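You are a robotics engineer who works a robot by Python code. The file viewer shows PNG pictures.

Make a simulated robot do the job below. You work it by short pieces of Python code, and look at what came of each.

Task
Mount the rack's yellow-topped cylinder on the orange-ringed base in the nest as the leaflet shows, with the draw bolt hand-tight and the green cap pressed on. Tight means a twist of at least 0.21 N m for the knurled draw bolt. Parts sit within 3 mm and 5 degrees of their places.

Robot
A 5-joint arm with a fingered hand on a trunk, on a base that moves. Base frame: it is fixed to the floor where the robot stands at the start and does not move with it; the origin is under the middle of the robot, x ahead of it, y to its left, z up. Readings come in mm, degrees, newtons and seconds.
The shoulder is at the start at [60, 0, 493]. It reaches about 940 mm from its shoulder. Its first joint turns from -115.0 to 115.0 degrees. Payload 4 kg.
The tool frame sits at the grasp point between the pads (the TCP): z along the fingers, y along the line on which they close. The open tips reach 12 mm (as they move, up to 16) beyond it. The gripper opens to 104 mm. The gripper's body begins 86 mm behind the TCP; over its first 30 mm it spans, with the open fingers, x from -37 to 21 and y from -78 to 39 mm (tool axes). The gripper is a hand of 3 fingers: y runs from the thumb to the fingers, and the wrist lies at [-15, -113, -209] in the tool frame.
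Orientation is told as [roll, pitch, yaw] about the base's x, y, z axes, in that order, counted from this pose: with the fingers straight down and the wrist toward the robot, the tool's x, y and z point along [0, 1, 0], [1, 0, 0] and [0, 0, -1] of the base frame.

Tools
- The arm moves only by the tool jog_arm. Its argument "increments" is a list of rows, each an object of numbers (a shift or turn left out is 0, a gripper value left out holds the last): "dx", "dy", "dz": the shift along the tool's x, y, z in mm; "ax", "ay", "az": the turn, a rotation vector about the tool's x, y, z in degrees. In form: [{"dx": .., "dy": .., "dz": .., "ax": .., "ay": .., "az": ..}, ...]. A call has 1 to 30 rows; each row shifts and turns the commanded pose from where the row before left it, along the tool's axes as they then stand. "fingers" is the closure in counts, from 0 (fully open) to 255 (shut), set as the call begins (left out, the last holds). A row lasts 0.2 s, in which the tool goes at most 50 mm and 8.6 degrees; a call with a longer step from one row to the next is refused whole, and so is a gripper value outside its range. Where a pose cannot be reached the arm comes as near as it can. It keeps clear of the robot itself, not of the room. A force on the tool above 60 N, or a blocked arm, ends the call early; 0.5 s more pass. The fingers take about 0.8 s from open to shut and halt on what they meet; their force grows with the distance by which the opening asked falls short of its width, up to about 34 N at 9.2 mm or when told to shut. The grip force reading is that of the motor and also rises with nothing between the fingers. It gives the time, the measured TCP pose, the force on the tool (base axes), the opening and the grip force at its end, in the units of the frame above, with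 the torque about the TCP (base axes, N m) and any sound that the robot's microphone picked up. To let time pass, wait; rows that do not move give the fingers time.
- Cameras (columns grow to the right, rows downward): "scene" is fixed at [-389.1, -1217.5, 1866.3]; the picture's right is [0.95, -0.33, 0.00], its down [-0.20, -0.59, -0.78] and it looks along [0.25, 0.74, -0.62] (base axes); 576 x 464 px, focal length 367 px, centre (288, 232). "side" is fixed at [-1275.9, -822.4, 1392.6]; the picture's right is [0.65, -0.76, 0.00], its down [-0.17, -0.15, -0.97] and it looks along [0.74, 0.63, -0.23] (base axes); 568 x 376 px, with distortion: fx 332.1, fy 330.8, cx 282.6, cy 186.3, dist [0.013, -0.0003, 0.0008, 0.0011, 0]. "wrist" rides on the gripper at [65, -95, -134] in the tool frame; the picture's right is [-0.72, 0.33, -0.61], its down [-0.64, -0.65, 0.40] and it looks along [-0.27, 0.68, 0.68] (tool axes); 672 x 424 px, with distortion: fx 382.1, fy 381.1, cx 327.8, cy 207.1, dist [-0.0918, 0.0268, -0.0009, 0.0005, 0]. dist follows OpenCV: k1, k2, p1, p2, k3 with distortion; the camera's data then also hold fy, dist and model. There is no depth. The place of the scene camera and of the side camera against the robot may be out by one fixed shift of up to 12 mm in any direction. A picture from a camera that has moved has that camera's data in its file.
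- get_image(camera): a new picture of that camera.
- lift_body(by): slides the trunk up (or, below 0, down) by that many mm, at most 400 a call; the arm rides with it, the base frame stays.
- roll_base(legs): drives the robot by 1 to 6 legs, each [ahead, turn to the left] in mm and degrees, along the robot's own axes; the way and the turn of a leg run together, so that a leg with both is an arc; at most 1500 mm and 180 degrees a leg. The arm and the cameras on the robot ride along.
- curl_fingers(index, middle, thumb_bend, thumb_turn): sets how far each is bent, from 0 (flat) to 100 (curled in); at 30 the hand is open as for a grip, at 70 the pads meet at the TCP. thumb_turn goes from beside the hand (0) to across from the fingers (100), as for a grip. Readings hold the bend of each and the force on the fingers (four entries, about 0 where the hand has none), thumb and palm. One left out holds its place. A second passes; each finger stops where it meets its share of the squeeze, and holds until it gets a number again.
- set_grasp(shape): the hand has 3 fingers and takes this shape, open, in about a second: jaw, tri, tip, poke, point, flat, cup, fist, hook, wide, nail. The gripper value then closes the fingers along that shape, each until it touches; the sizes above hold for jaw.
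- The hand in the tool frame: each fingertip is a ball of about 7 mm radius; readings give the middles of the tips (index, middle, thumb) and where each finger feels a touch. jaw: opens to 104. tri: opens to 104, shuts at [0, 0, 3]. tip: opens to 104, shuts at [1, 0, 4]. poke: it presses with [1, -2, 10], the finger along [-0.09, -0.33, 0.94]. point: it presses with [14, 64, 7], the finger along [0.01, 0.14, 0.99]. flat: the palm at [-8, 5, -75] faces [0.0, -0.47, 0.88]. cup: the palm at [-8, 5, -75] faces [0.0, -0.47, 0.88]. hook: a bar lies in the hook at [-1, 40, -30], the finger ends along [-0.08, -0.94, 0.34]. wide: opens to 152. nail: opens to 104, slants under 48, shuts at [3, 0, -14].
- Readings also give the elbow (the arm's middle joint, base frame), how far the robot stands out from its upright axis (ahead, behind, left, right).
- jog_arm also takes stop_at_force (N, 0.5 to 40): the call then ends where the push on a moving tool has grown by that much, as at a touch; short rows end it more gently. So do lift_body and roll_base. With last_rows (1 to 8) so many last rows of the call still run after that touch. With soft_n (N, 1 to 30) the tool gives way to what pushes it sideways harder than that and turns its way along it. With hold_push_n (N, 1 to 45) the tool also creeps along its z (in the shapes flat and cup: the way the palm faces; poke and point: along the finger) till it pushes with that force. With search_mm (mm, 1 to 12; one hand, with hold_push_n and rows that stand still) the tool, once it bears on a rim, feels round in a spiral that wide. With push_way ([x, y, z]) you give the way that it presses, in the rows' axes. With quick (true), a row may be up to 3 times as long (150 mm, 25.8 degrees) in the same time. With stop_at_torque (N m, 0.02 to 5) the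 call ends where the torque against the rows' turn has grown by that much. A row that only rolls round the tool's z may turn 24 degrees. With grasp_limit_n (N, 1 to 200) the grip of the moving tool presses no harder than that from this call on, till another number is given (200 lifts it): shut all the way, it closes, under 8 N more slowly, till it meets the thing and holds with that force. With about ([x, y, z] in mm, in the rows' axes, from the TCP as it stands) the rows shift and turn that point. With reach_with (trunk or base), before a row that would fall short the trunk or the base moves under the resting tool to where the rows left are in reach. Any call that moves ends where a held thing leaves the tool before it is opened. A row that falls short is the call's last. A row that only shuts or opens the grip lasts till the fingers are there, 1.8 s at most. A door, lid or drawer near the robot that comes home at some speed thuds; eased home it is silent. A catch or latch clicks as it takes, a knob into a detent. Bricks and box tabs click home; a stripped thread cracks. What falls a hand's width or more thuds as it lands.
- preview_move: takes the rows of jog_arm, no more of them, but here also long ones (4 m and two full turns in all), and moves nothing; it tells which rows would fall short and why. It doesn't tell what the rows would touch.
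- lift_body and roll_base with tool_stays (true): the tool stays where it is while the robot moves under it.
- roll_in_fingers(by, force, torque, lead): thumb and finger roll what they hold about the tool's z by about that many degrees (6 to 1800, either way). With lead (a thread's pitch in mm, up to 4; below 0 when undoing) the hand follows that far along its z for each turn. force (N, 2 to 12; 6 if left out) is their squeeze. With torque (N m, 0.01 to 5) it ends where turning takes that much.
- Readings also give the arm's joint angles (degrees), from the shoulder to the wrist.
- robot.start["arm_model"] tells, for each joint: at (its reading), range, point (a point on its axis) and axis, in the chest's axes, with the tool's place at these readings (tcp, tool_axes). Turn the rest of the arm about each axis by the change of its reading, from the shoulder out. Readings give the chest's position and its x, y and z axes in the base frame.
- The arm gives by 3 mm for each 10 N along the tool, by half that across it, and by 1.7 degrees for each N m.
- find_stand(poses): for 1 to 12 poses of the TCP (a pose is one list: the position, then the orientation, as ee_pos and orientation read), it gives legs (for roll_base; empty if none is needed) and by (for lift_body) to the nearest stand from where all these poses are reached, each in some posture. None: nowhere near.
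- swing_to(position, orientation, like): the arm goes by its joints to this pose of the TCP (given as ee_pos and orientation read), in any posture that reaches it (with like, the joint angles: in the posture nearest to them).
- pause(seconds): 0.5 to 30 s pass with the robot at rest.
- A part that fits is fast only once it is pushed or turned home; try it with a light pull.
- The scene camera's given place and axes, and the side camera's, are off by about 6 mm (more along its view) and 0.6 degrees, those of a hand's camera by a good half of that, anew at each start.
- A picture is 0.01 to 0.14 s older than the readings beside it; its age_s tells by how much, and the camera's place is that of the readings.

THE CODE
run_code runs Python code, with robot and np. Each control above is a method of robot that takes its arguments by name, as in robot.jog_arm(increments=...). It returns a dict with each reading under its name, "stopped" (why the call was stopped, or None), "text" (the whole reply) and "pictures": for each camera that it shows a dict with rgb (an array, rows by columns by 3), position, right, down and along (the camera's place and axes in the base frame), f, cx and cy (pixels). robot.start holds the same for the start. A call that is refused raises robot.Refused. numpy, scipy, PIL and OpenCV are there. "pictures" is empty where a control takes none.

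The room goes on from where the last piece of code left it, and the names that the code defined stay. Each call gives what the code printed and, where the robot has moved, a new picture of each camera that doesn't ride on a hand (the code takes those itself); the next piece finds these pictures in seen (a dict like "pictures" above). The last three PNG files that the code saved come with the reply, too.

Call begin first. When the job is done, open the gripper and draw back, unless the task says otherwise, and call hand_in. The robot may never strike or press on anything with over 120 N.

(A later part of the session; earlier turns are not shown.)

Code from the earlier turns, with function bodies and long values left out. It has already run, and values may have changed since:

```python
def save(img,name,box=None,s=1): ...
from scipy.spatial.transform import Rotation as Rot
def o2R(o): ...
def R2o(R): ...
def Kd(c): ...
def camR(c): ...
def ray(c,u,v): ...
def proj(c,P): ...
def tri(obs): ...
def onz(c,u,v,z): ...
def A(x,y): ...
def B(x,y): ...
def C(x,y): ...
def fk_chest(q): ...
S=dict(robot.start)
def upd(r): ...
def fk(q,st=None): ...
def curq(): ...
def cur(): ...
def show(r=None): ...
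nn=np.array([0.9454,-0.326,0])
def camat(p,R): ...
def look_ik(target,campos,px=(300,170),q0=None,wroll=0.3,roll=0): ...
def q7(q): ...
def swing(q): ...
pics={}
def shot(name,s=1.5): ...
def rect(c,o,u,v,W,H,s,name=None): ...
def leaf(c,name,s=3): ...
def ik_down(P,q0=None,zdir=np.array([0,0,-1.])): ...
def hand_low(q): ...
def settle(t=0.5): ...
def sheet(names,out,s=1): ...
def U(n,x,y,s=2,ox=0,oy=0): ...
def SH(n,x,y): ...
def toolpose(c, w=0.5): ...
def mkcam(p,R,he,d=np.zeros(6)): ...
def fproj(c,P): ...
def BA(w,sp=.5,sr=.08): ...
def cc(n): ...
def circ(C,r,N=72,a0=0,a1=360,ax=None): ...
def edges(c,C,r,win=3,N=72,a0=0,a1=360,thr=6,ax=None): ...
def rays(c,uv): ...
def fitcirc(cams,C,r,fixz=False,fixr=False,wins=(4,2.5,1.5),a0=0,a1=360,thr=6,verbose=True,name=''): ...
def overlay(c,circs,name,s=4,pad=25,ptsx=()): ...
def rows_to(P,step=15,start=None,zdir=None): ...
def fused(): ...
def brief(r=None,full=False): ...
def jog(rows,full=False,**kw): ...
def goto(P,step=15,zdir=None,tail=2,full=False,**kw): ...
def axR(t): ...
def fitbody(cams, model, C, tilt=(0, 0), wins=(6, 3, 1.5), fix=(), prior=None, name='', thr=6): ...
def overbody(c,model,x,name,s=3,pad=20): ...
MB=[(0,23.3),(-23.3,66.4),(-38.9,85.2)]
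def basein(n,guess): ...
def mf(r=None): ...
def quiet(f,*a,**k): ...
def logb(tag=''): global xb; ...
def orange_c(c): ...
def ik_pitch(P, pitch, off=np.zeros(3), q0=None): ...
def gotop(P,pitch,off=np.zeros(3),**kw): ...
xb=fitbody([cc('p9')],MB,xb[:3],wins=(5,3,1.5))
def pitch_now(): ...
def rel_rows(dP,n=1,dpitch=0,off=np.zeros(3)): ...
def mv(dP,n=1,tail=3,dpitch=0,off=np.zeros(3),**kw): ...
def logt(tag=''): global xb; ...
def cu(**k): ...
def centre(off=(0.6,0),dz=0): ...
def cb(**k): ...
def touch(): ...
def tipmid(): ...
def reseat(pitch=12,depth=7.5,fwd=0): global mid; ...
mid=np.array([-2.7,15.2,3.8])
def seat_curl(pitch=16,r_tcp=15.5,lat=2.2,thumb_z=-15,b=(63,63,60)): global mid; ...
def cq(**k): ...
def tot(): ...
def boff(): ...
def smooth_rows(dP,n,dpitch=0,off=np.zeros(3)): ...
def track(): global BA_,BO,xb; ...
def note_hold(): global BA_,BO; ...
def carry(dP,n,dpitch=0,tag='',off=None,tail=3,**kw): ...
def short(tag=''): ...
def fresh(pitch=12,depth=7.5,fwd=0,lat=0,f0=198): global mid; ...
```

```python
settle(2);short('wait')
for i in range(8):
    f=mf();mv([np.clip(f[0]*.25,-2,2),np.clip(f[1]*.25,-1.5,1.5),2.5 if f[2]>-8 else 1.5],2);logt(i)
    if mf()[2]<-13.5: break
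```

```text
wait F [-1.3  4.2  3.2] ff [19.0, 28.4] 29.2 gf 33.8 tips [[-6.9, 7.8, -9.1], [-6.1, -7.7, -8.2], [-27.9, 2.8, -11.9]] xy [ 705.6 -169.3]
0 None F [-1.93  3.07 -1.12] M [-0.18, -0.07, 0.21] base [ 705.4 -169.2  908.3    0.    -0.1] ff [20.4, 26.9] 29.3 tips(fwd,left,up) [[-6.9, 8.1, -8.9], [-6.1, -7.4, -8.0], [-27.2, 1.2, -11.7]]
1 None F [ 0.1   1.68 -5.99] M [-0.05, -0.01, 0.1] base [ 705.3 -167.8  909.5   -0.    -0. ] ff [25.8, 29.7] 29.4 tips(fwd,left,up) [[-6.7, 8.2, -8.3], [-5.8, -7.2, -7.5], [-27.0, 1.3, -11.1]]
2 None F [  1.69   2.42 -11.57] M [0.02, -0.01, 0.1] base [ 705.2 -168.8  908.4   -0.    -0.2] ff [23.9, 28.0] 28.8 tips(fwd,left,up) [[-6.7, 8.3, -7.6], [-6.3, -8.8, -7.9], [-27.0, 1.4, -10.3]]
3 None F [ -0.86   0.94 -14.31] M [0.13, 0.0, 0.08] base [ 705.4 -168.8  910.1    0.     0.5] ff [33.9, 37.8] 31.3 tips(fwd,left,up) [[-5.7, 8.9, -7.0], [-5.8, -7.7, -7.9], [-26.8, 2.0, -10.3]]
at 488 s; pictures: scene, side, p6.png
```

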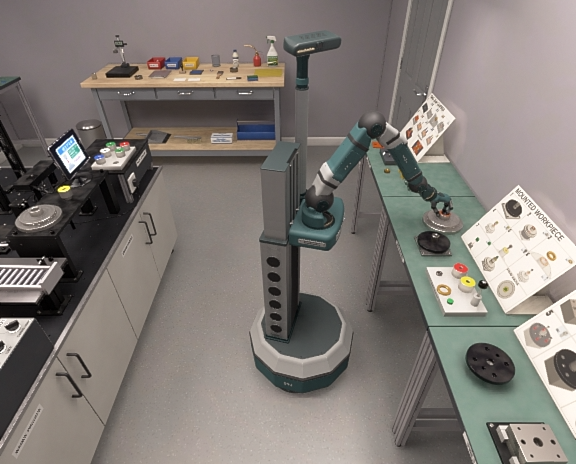

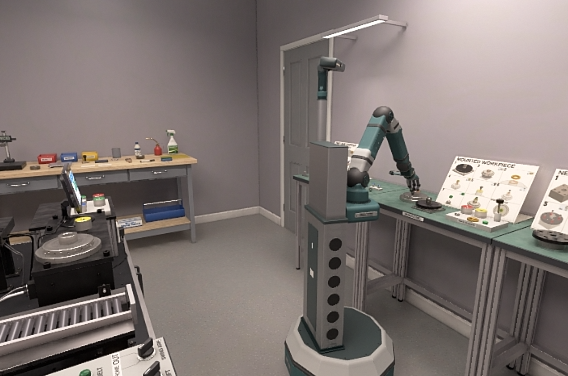

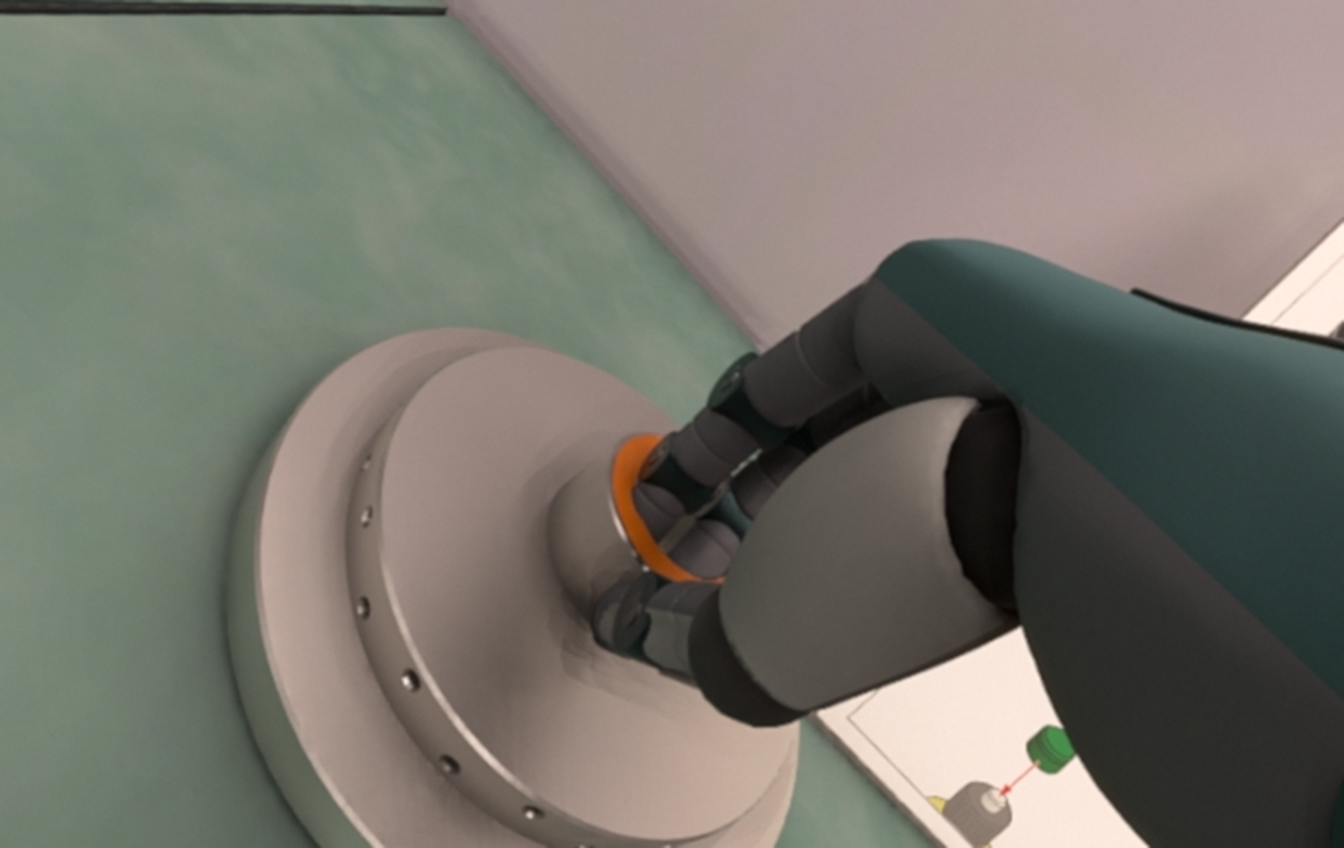

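```python
note_hold()
for i in range(6):
    f=mf();carry([np.clip(f[0]*.25,-1,1),np.clip(f[1]*.25,-1,1),2],2,tag=str(i))
    if mf()[2]<-17.2 and xb[2]-909.3>np.hypot(*xb[3:])*1.5+1.5: break
```

```text
hold [-4.9  19.97 -2.28] ang [ 0.2 12.3] pitch 11.8
0 None F [  0.09  -0.62 -15.57] M [0.01, 0.11, -0.11] base [ 706.7 -166.8  909.7   -0.1    0.4] ff [17.4, 15.1] 27.7 tips(fwd,left,up) [[-7.7, 6.1, -5.8], [-8.5, -5.5, -5.4], [-27.1, -2.4, -8.9]]
      hold [-0.49 19.99 -0.96] ang [ 0.3 12.1] pitch 11.7
1 None F [ -0.28  -0.56 -15.29] M [0.28, 0.09, -0.02] base [ 707.  -165.3  910.8   -3.1    1.8] ff [40.8, 46.0] 34.0 tips(fwd,left,up) [[-8.8, 6.9, -3.7], [-8.0, -10.8, -4.4], [-30.5, -6.0, -8.6]]
      hold [-1.06 20.78  1.09] ang [ 3.7 12.9] pitch 11.7
2 stopped in row 5: the held thing left the tool; the commanded pose is now the measured one F [ -2.26  -0.17 -10.26] M [0.04, -0.02, 0.04] base [ 708.6 -166.4  922.    -4.     0.6] ff [0.1, 0.0] 0.1 tips(fwd,left,up) [[-13.1, 10.7, -4.8], [-17.8, -7.5, -5.0], [-21.1, 4.2, -4.3]]
      hold [-1.63 21.45  1.93] ang [ 4.2 12.4] pitch 12.6
3 stopped in row 2: the held thing left the tool; the commanded pose is now the measured one F [-0.1  0.   0. ] M [0.0, 0.02, -0.01] base [ 712.  -166.7  917.4   -4.4   -1. ] ff [0.0, 0.1] 0.1 tips(fwd,left,up) [[-20.5, 9.1, 1.2], [-32.2, -9.1, 4.4], [-17.0, 1.0, 6.8]]
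      hold [-1.34 23.59  7.2 ] ang [ 4.3 10.7] pitch 12.5
4 None F [-0.04  0.15  0.28] M [-0.01, -0.02, 0.04] base [ 711.2 -167.1  918.5   -6.2    0.2] ff [0.1, 0.1] 0.0 tips(fwd,left,up) [[-20.1, 8.2, 0.9], [-31.8, -10.1, 3.4], [-16.6, -0.0, 6.4]]
      hold [-0.48 23.16  7.  ] ang [ 6.2 11.5] pitch 12.5
5 None F [-0.11  0.04 -0.16] M [0.01, -0.03, 0.0] base [ 712.5 -166.8  920.1   -7.3    0.5] ff [0.1, 0.1] 0.0 tips(fwd,left,up) [[-20.8, 8.3, 2.1], [-32.6, -10.0, 4.1], [-17.4, -0.0, 7.4]]
      hold [-0.72 23.69  8.12] ang [ 7.4 11.7] pitch 12.5
at 496 s; pictures: scene, side, p6.png
```

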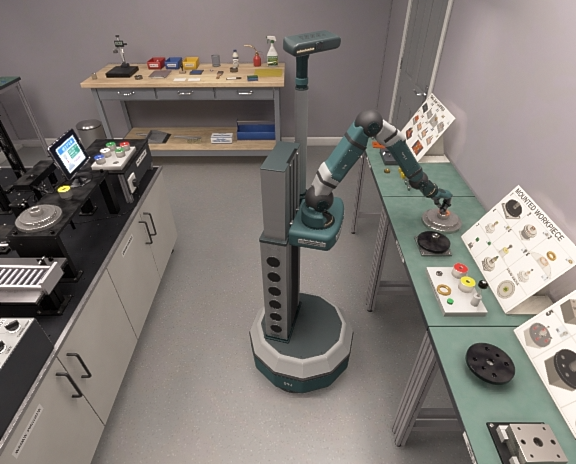

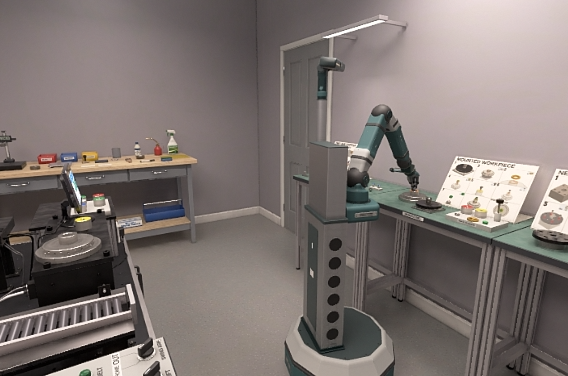

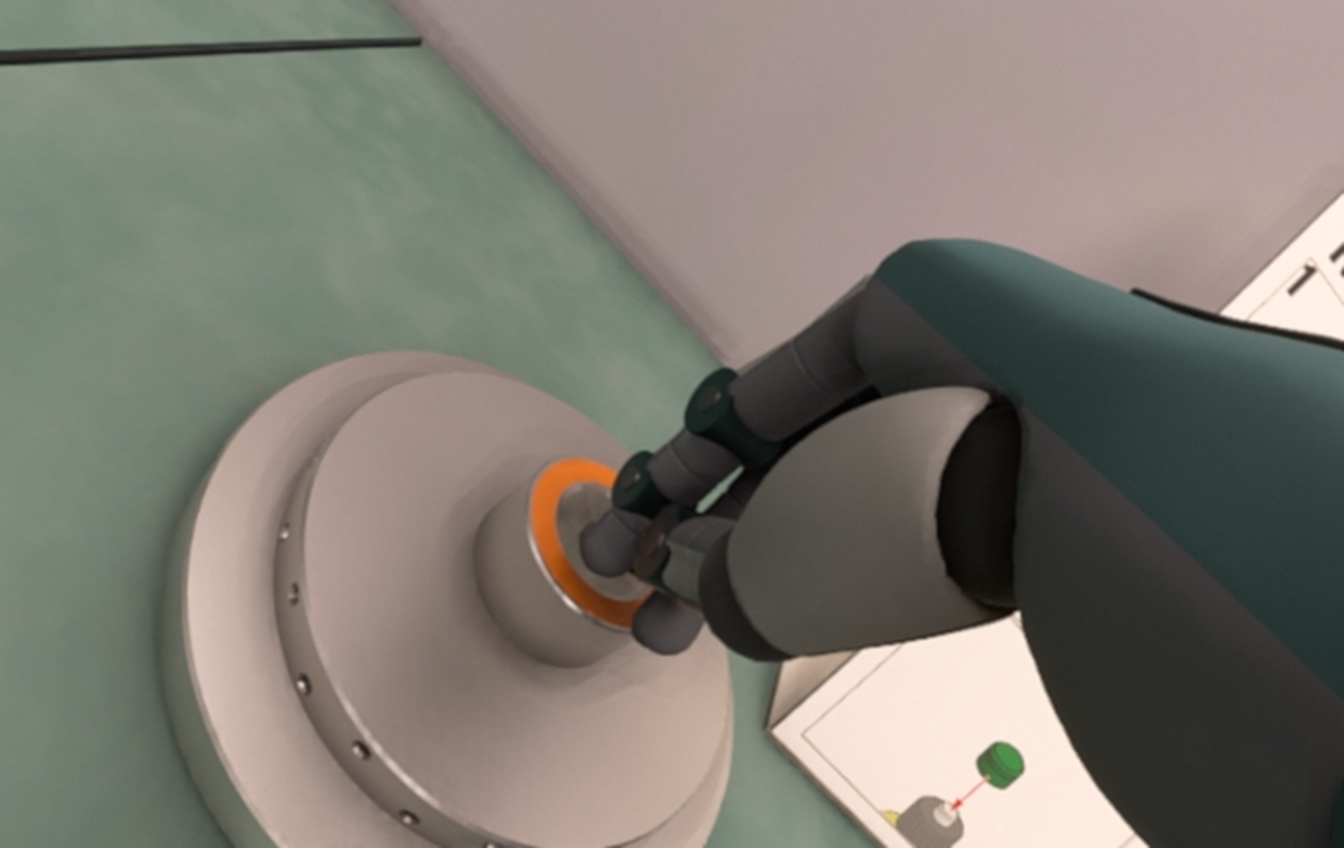

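```python
mv([0,0,25],5);mv([0,0,0],1,tail=4,fingers=150)
def findbase(n='p6',z=909.3):
    global xb
    c=shot(n,2);xs,ys=orange_c(c);P=np.array([onz(cc(n),u,v,z) for u,v in zip(xs[::7],ys[::7])]);g=np.median(P,0)
    xb=fitbody([cc(n)],MB,g,wins=(9,6,3,1.5))
findbase()
mid=np.array([0,18.8,4.2]);mv([0,0,0],1,tail=6,fingers=198)
gotop([xb[0],xb[1],924],18,mid,step=8,tail=3);short('above')
d=xb[:3]-tipmid();d[2]+=5;mv(d,4);short('mouth')
d=xb[:3]-tipmid();d[2]-=4;mv(d,5);short('in');print(touch())
```

```text
[ 702.77 -153.83  908.72   -4.54   -1.16] n 83 mad 0.25
stop None p [683.3, -151.2, 922.2] o [0.1, -18.2, -8.3] F [-0.5, 0.4, -0.3] M [0.0, 0.0, 0.02] gap 22.7 gf 0.1
    ['mean force: [0.05, 0.32, -0.13]', "joints allow a turn about the tool's z of: [0.0, 0.0]"]
above F [ 0.   0.3 -0.1] ff [0.0, 0.1] 0.1 gf 0.1 tips [[2.7, 7.1, 15.9], [2.3, -11.0, 15.7], [-34.6, -1.4, 6.8]] xy [ 700.8 -153.4]
mouth F [-0.5 -0.8  3.5] ff [3.3, 0.0] 0.0 gf 0.1 tips [[3.6, 9.1, 6.5], [3.2, -8.9, 6.1], [-33.9, 0.7, -1.8]] xy [ 699.3 -154.2]
in F [-1.  -3.5 21.5] ff [21.4, 0.0] 0.0 gf 0.1 tips [[3.8, 11.1, 8.0], [1.5, -6.6, 6.9], [-35.7, 2.8, -0.9]] xy [ 697.3 -156.1]
['touch: [[13.2, 22.0, 12.6], -, -]']
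at 507 s; pictures: scene, side, p6.png
```

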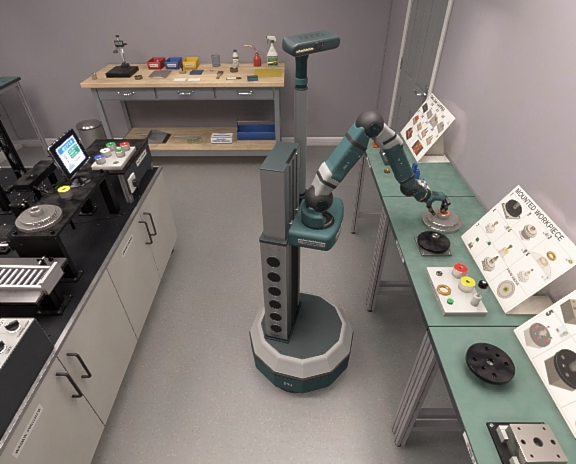

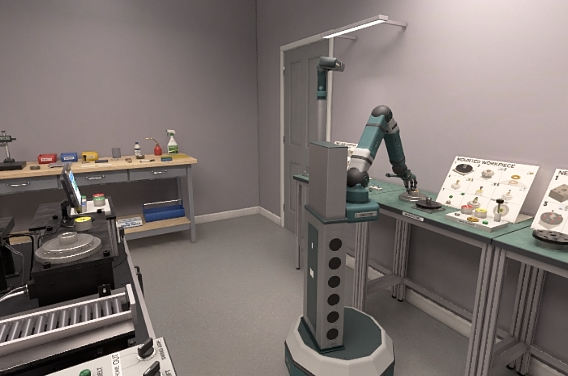

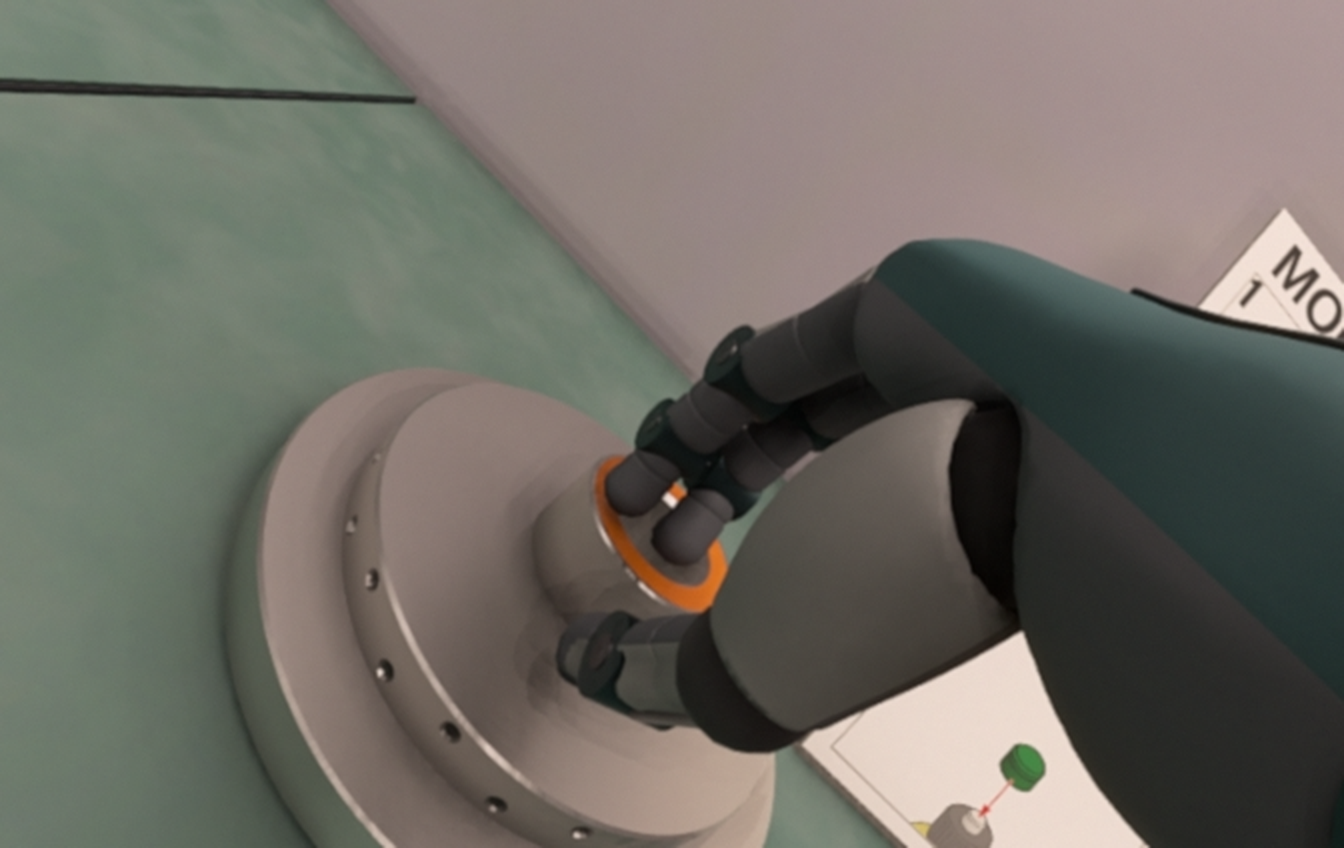

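```python
mv([0,0,30],5)
quiet(gotop,[660,-165,1000],0,step=15)
c=shot('p8',2);xs,ys=orange_c(c);P=np.array([onz(cc('p8'),u,v,909.5) for u,v in zip(xs[::3],ys[::3])]);g=(P.min(0)+P.max(0))/2;print(g,np.median(P,0))
xb=fitbody([cc('p8')],MB,np.median(P,0),wins=(9,6,3,1.5))
```

```text
[ 705.542 -320.106  909.5  ] [ 703.112 -160.296  909.5  ]
 [ 704.9  -161.03  910.22   -0.08   -0.28] n 189 mad 0.13
at 510 s; pictures: scene, side, p8.png
```

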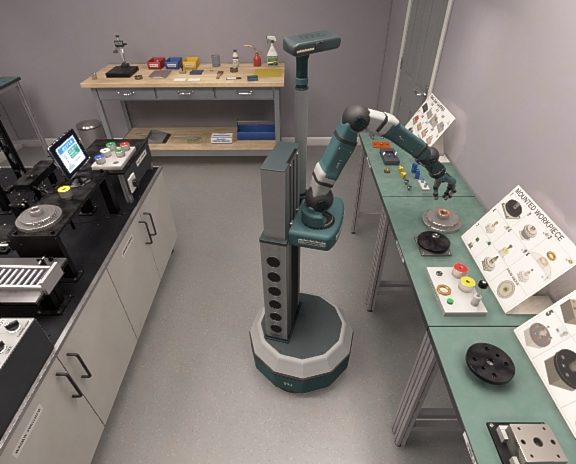

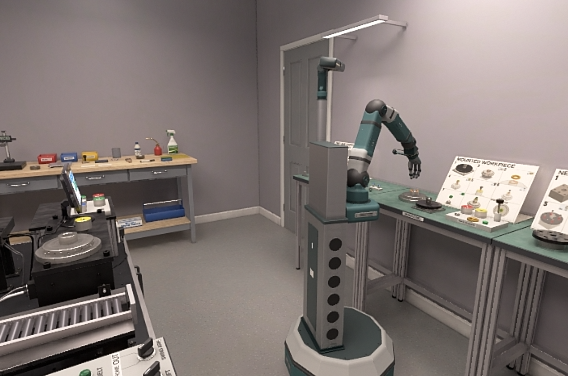

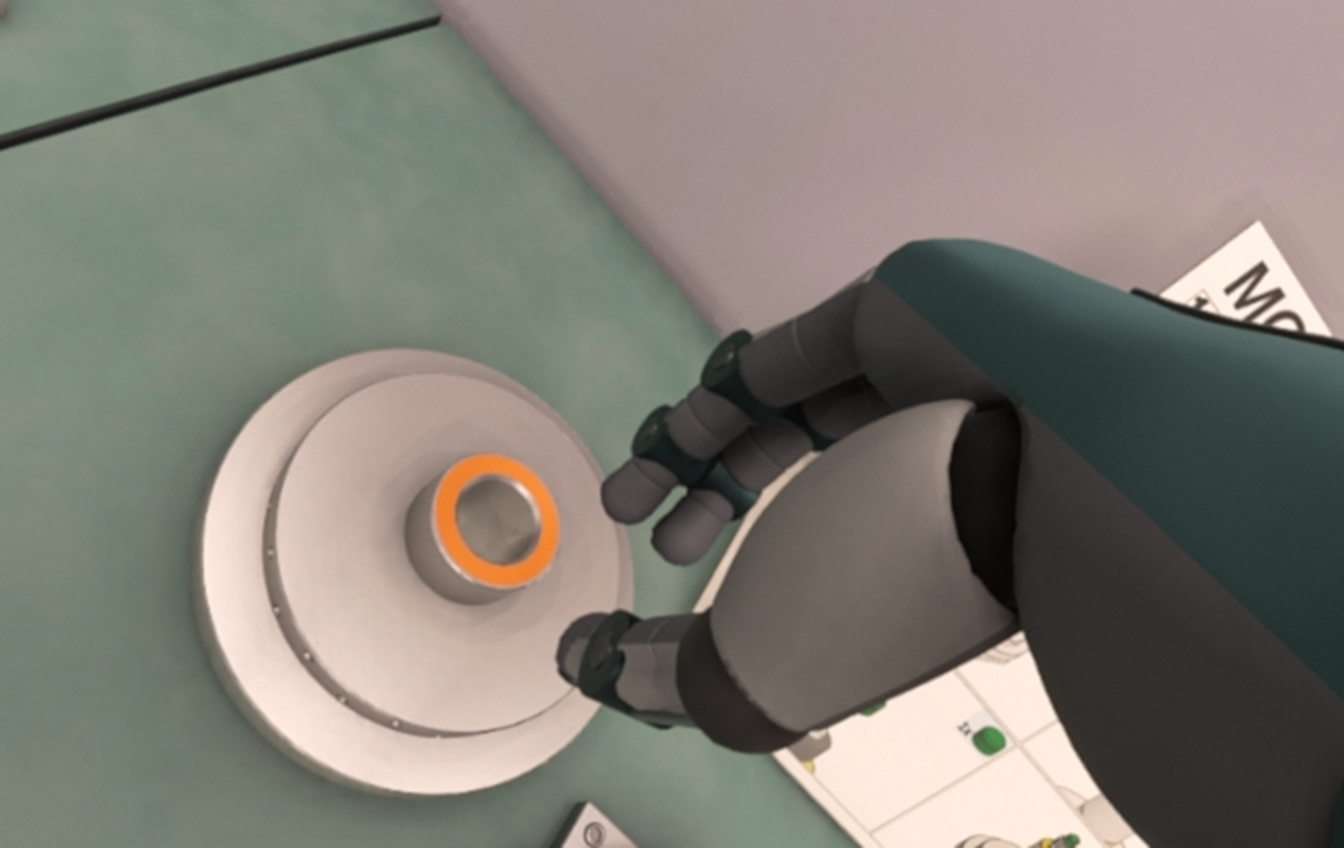

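```python
quiet(gotop,[xb[0],xb[1],926],18,mid,step=12,tail=3);short('above');print(xb)
assert np.hypot(*xb[3:])<1
d=xb[:3]-tipmid();d[2]+=6;mv(d,4);short('mouth')
d=xb[:3]-tipmid();d[2]-=0;mv(d,3);short('in')
assert mf()[2]<5
d=xb[:3]-tipmid();d[2]-=4;mv(d,3);short('in');print(touch())
mv([0,0,-1.5],1,tail=4,fingers=216);short('216');print(touch())
mv([0,0,-2.5],1,tail=5,fingers=255);short('255');print(touch())
cq(thumb_turn=100);short('frozen')
```

```text
above F [ 0.  -0.  -0.2] ff [0.1, 0.1] 0.0 gf 0.1 tips [[0.9, 10.3, 14.2], [0.1, -8.0, 14.7], [-36.3, 0.9, 3.6]] xy [ 704.4 -161.3]
[ 704.402 -161.307  908.837    0.058    0.013]
mouth F [-0.2 -0.3 -0.1] ff [0.0, 0.0] 0.0 gf 0.1 tips [[0.9, 9.2, 6.9], [0.1, -9.1, 7.3], [-36.3, -0.2, -3.8]] xy [ 705.3 -161.4]
in F [ 0.1 -0.3  0.2] ff [0.3, 0.1] 0.0 gf 0.0 tips [[0.2, 8.6, 1.1], [-0.6, -9.7, 1.5], [-37.1, -0.8, -9.5]] xy [ 705.2 -162. ]
in F [ 0.1 -0.3  0.4] ff [0.9, 0.5] 0.4 gf 0.0 tips [[0.3, 8.7, -3.7], [-0.5, -9.6, -3.3], [-37.0, -0.7, -14.3]] xy [ 704.2 -161.1]
['touch: [[15.3, 19.2, 1.9], [-14.7, 17.8, 3.4], -]']
216 F [ 0.2 -0.1  0.3] ff [2.9, 2.4] 3.6 gf 5.1 tips [[-5.8, 6.6, -5.7], [-3.6, -8.8, -4.9], [-29.6, -0.1, -11.6]] xy [ 705.1 -162.5]
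['touch: [[11.2, 12.1, 2.4], [-12.6, 11.6, 2.2], [-0.4, -5.6, 3.6]]']
255 F [-1.8  1.   3.5] ff [19.5, 24.3] 30.9 gf 33.5 tips [[-5.9, 7.1, -6.4], [-6.2, -9.6, -6.6], [-26.8, 1.0, -11.7]] xy [ 704.7 -161.2]
['touch: [[8.6, 10.5, 1.9], [-15.8, 13.0, 2.7], [-0.6, -3.7, 1.8]]']
{'thumb_turn': 100} [35.5, 43.7] 33.6 -> [35.0, 41.4] 33.3 [67.0, 65.0, 66.0, 100.0] F [-0.59 -2.97  3.32] [[6.2, 13.1, 2.5], [-13.5, 13.5, 3.1], [1.6, -9.2, 1.0]]
frozen F [-0.6 -3.   3.3] ff [35.0, 41.4] 33.3 gf 54.6 tips [[-6.0, 9.4, -6.2], [-5.4, -10.3, -6.6], [-27.6, 4.8, -11.8]] xy [ 705.3 -162. ]
at 520 s; pictures: scene, side, p6.png
```

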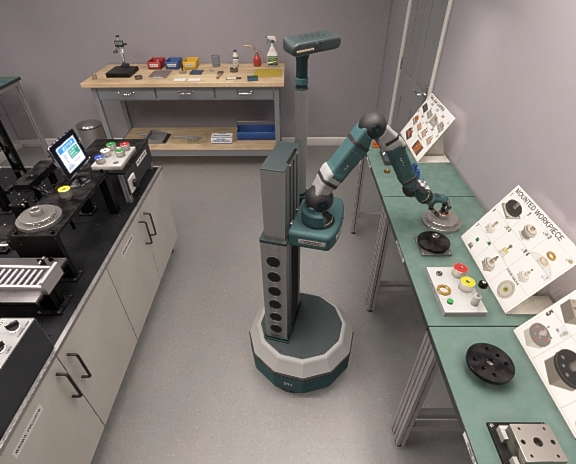

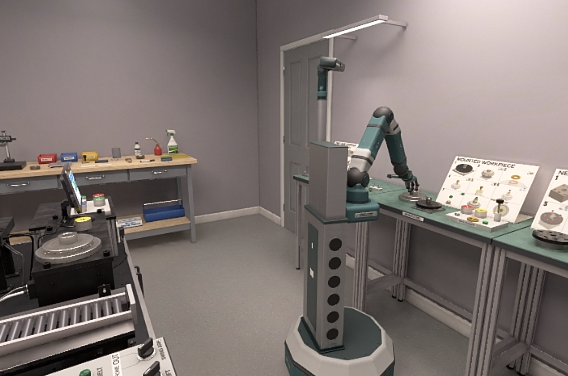

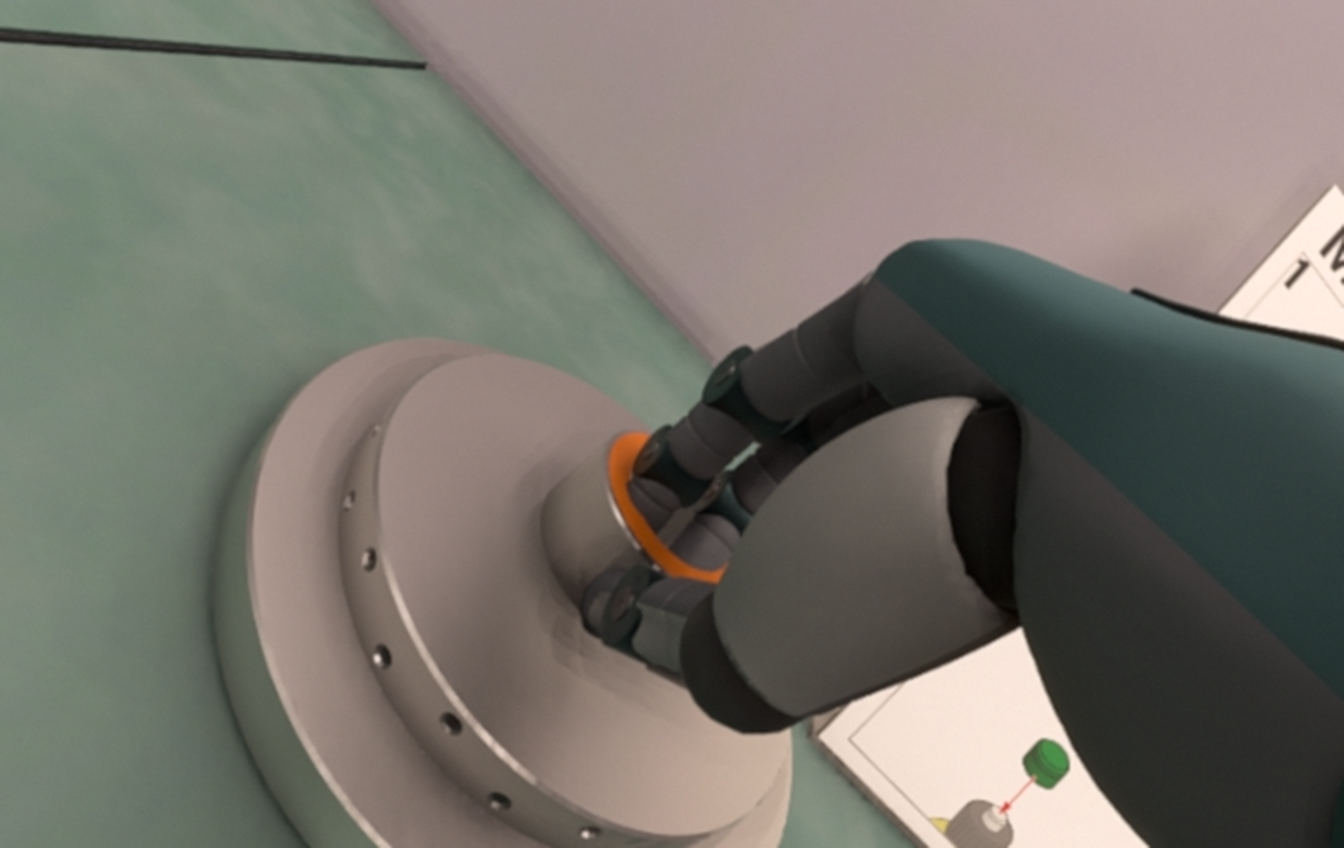

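```python
settle(1.5);logt('wait');note_hold()
for i in range(12):
    f=mf();carry([np.clip(f[0]*.25,-1,1),np.clip(f[1]*.25,-1,1),2.5 if f[2]>-11 else 1.5],2,tag=str(i))
    if tot()<55 or S['stopped']: break
    if mf()[2]<-17.2 and xb[2]-909.3>np.hypot(*xb[3:])*1.5+1.5: break
```

```text
wait None F [-0.96 -3.55  3.88] M [-0.02, 0.05, 0.39] base [ 705.3 -162.   908.8    0.1   -0. ] ff [35.0, 41.1] 33.2 tips(fwd,left,up) [[-6.0, 9.4, -6.2], [-5.4, -10.3, -6.6], [-27.6, 4.8, -11.7]]
      hold [-3.21 20.71 -1.51] ang [-0.1 17.9] pitch 18.1
0 None F [ 2.13 -2.68  0.15] M [0.03, 0.08, 0.38] base [ 705.1 -161.5  909.6    0.1   -0. ] ff [35.3, 42.0] 31.1 tips(fwd,left,up) [[-6.1, 9.4, -6.0], [-5.5, -10.0, -5.9], [-27.8, 4.8, -11.5]]
      hold [-3.18 20.76 -1.32] ang [-0.1 17.8] pitch 18.0
1 None F [-0.08 -2.49 -4.17] M [0.07, 0.1, 0.36] base [ 704.5 -162.3  908.4    0.     0. ] ff [33.5, 40.8] 31.8 tips(fwd,left,up) [[-5.9, 9.4, -5.7], [-4.8, -9.9, -7.5], [-27.6, 4.8, -11.1]]
      hold [-3.2  20.46 -1.15] ang [-0.  17.5] pitch 17.7
2 None F [ 1.12 -2.17 -6.72] M [0.12, 0.1, 0.28] base [ 704.3 -161.7  908.2    0.     0. ] ff [33.3, 40.7] 31.5 tips(fwd,left,up) [[-5.8, 9.5, -5.5], [-4.7, -9.8, -7.3], [-27.7, 5.5, -10.7]]
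      hold [-3.26 20.26 -0.98] ang [ 0.1 17.5] pitch 17.7
3 None F [  1.06   1.14 -14.08] M [-0.02, 0.16, 0.14] base [ 704.6 -166.3  909.5    0.3   -0. ] ff [33.1, 36.9] 28.4 tips(fwd,left,up) [[-5.9, 9.9, -5.2], [-7.2, -8.4, -6.0], [-25.7, 8.7, -10.6]]
      hold [-4.17 18.92 -0.53] ang [-0.3 17.6] pitch 17.9
4 None F [  0.29   0.63 -14.95] M [0.09, 0.18, 0.06] base [ 704.6 -167.4  910.     0.7    0.6] ff [32.8, 35.1] 28.8 tips(fwd,left,up) [[-5.4, 10.3, -5.1], [-6.1, -8.2, -5.8], [-26.0, 8.9, -9.9]]
      hold [-4.59 18.39 -0.4 ] ang [-0.5 18.1] pitch 17.7
5 None F [ -0.09  -0.03 -16.8 ] M [0.1, 0.19, 0.05] base [ 704.4 -166.8  911.6    1.     1.6] ff [33.0, 34.2] 28.3 tips(fwd,left,up) [[-5.3, 10.4, -4.7], [-6.0, -8.1, -5.4], [-25.9, 10.3, -10.7]]
      hold [-4.66 18.23  0.01] ang [-0.5 19.1] pitch 17.6
6 None F [ -0.32  -0.46 -17.54] M [0.13, 0.26, -0.01] base [ 703.5 -167.5  913.     1.3    2.1] ff [33.0, 34.0] 28.7 tips(fwd,left,up) [[-5.2, 10.4, -4.8], [-5.9, -8.1, -5.5], [-25.7, 10.3, -10.9]]
      hold [-4.68 18.15 -0.  ] ang [-0.6 19.5] pitch 17.6
7 None F [ -0.12   0.23 -17.37] M [0.13, 0.25, 0.03] base [ 704.2 -167.8  913.7    1.2    2.5] ff [34.2, 33.9] 28.6 tips(fwd,left,up) [[-5.3, 10.5, -4.5], [-6.0, -8.0, -5.2], [-25.8, 10.4, -10.8]]
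      hold [-4.74 18.19  0.31] ang [-0.6 19.9] pitch 17.6
8 None F [  0.17   0.08 -18.21] M [0.13, 0.25, -0.03] base [ 705.1 -167.6  915.7    1.3    2.7] ff [34.3, 33.5] 28.8 tips(fwd,left,up) [[-5.3, 10.5, -4.5], [-6.0, -8.0, -5.2], [-25.8, 10.4, -10.9]]
      hold [-4.76 18.21  0.36] ang [-0.7 20.1] pitch 17.5
at 532 s; pictures: scene, side, p6.png
```

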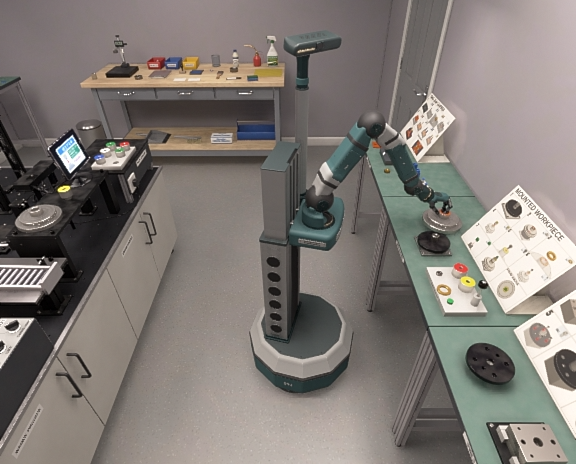

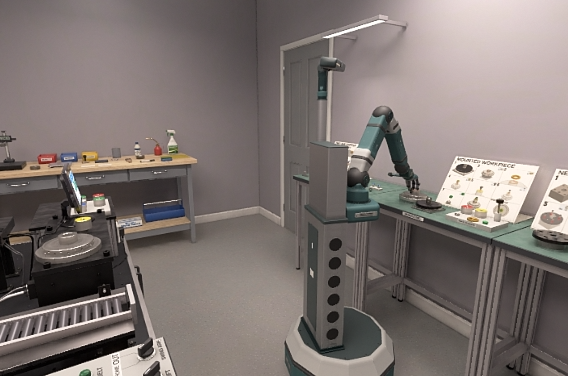

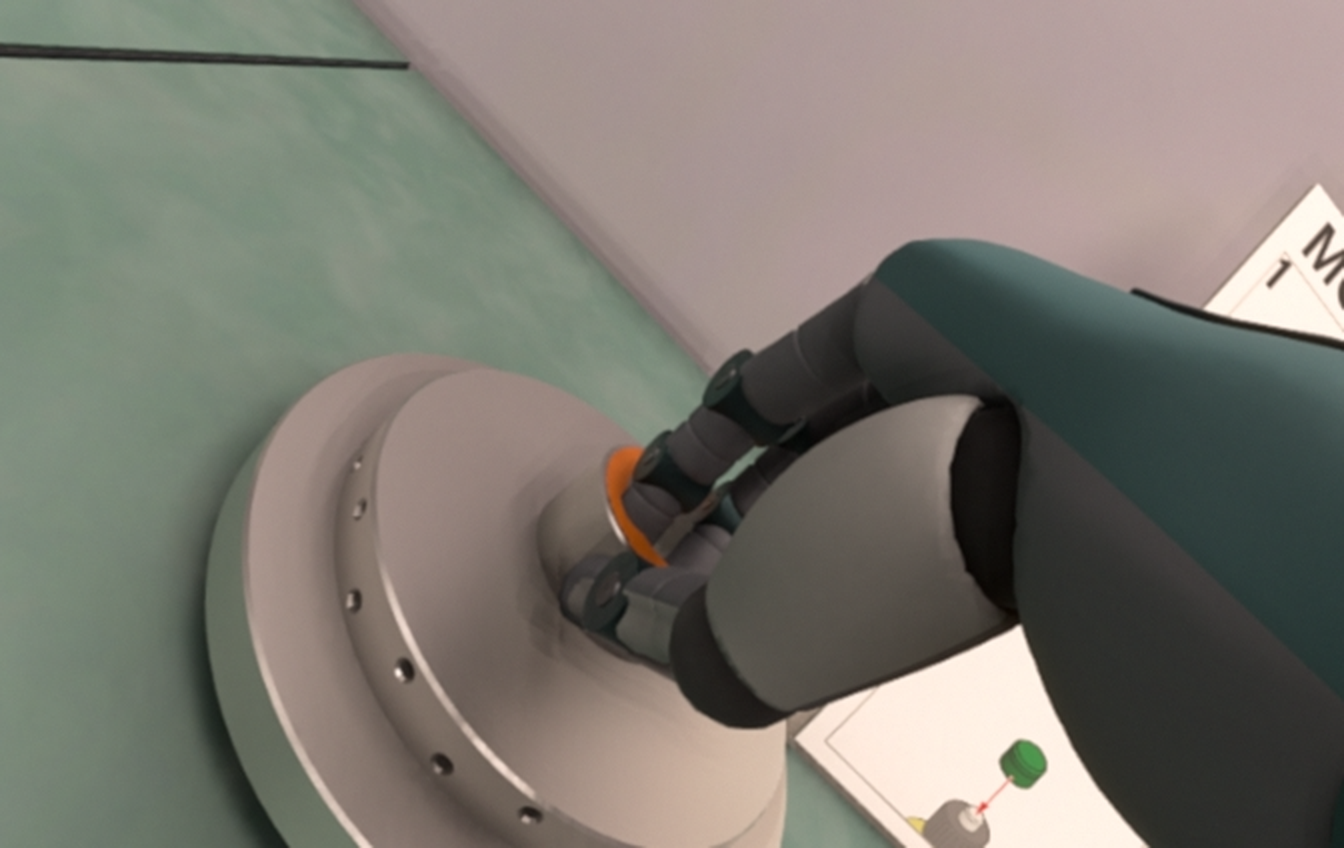

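```python
carry([0,0,8],8,tag='up')
settle(3);logt('3s');note_hold()
carry(-nn*20,12,tag='side')
carry([0,0,10],8,tag='up')
carry([0,0,-10],8,tag='down')
```

```text
up None F [  0.1   -0.08 -17.71] M [0.11, 0.27, -0.03] base [ 702.1 -168.2  928.6    1.3    2.7] ff [34.8, 33.0] 29.0 tips(fwd,left,up) [[-5.1, 10.5, -4.5], [-5.8, -8.0, -5.2], [-25.0, 11.8, -10.9]]
      hold [-4.74 18.02  0.3 ] ang [-0.8 20.3] pitch 17.9
3s None F [  0.06  -0.07 -17.82] M [0.13, 0.31, -0.03] base [ 702.1 -168.4  928.5    1.3    2.6] ff [34.8, 33.3] 28.9 tips(fwd,left,up) [[-5.2, 10.5, -4.5], [-5.9, -8.0, -5.2], [-25.1, 11.8, -10.9]]
      hold [-4.78 18.05  0.33] ang [-0.8 20.2] pitch 17.9
side None F [  0.08  -0.67 -18.  ] M [0.12, 0.29, 0.02] base [ 683.6 -161.   929.1    1.5    2.6] ff [35.1, 32.9] 28.8 tips(fwd,left,up) [[-5.1, 10.5, -4.5], [-5.8, -8.0, -5.2], [-25.1, 11.8, -10.9]]
      hold [-4.76 18.02  0.35] ang [-0.7 20.3] pitch 17.8
up None F [  0.13  -0.11 -17.46] M [0.15, 0.25, -0.02] base [ 684.1 -161.8  938.3    1.5    2.6] ff [35.2, 32.8] 28.8 tips(fwd,left,up) [[-5.2, 10.5, -4.4], [-5.9, -8.0, -5.1], [-25.1, 11.8, -10.8]]
      hold [-4.78 18.04  0.43] ang [-0.7 20.2] pitch 17.9
down None F [  0.17  -0.11 -18.17] M [0.12, 0.26, -0.02] base [ 682.7 -161.8  928.5    1.4    2.6] ff [35.4, 32.5] 28.3 tips(fwd,left,up) [[-5.3, 10.6, -4.3], [-6.0, -7.9, -5.0], [-25.2, 11.9, -10.7]]
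      hold [-4.83 18.12  0.59] ang [-0.7 20.3] pitch 17.9
at 546 s; pictures: scene, side, p6.png
```

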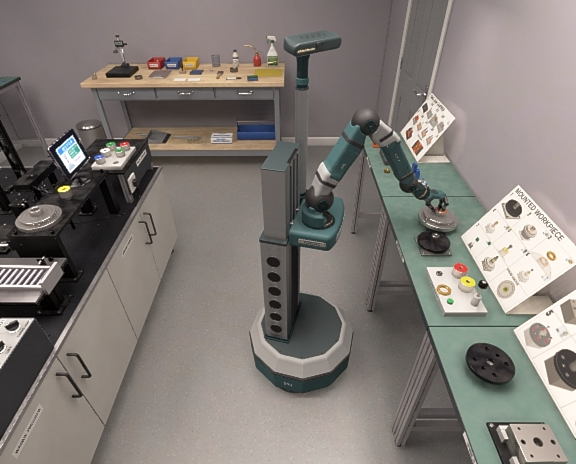

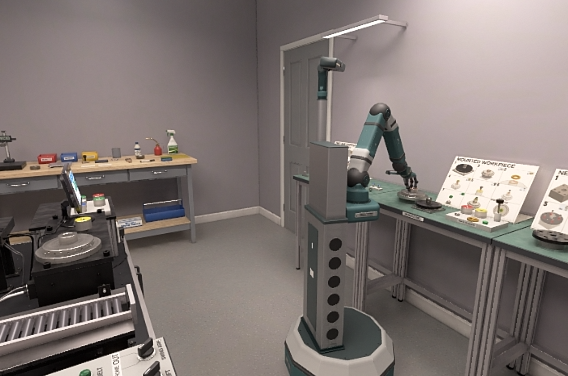

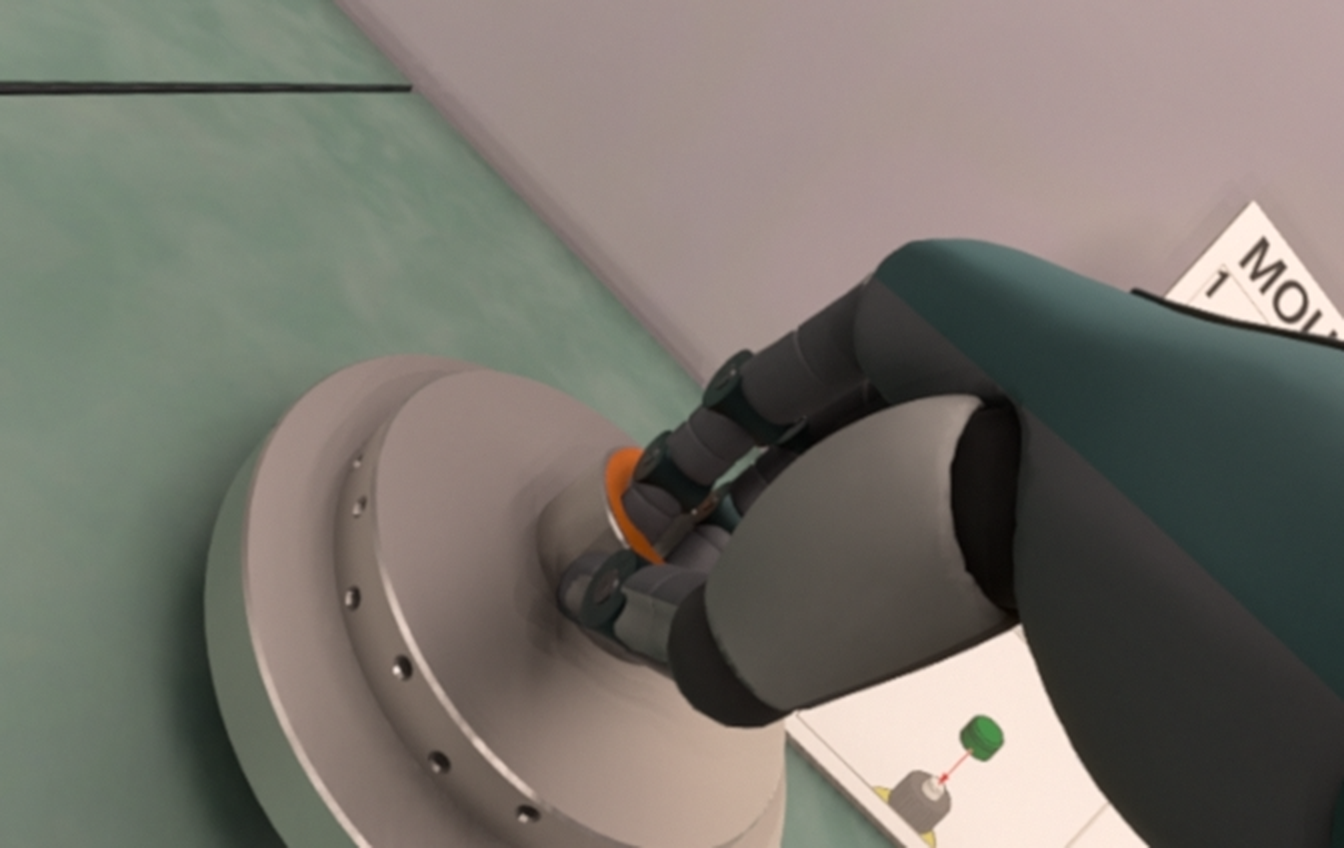

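```python
NEST=np.array([565.0,-291.2])
carry([0,0,55],14,dpitch=2.0,tag='rise',tail=2)
assert tot()>80 and xb[2]-59.5-np.radians(np.hypot(*xb[3:]))*85>917, 'hold'
carry([NEST[0]-xb[0],NEST[1]-xb[1],0],22,tag='over',tail=3)
```

```text
rise None F [  0.     0.1  -17.65] M [0.14, 0.24, -0.01] base [ 681.5 -161.2  985.     0.1    0.5] ff [40.8, 25.8] 32.5 tips(fwd,left,up) [[-5.9, 10.5, -5.1], [-5.0, -8.5, -6.4], [-20.2, 17.3, -6.7]]
      hold [-4.84 16.1  -1.09] ang [ 0.1 20. ] pitch 19.8
over None F [  0.08   0.1  -17.96] M [0.16, 0.2, 0.02] base [ 563.8 -290.4  984.7    0.4    0.8] ff [42.2, 26.0] 32.1 tips(fwd,left,up) [[-6.1, 10.4, -5.0], [-5.1, -8.6, -6.5], [-20.3, 17.2, -6.7]]
      hold [-4.74 16.27 -1.  ] ang [ 0.2 20.2] pitch 19.8
at 554 s; pictures: scene, side, p6.png
```

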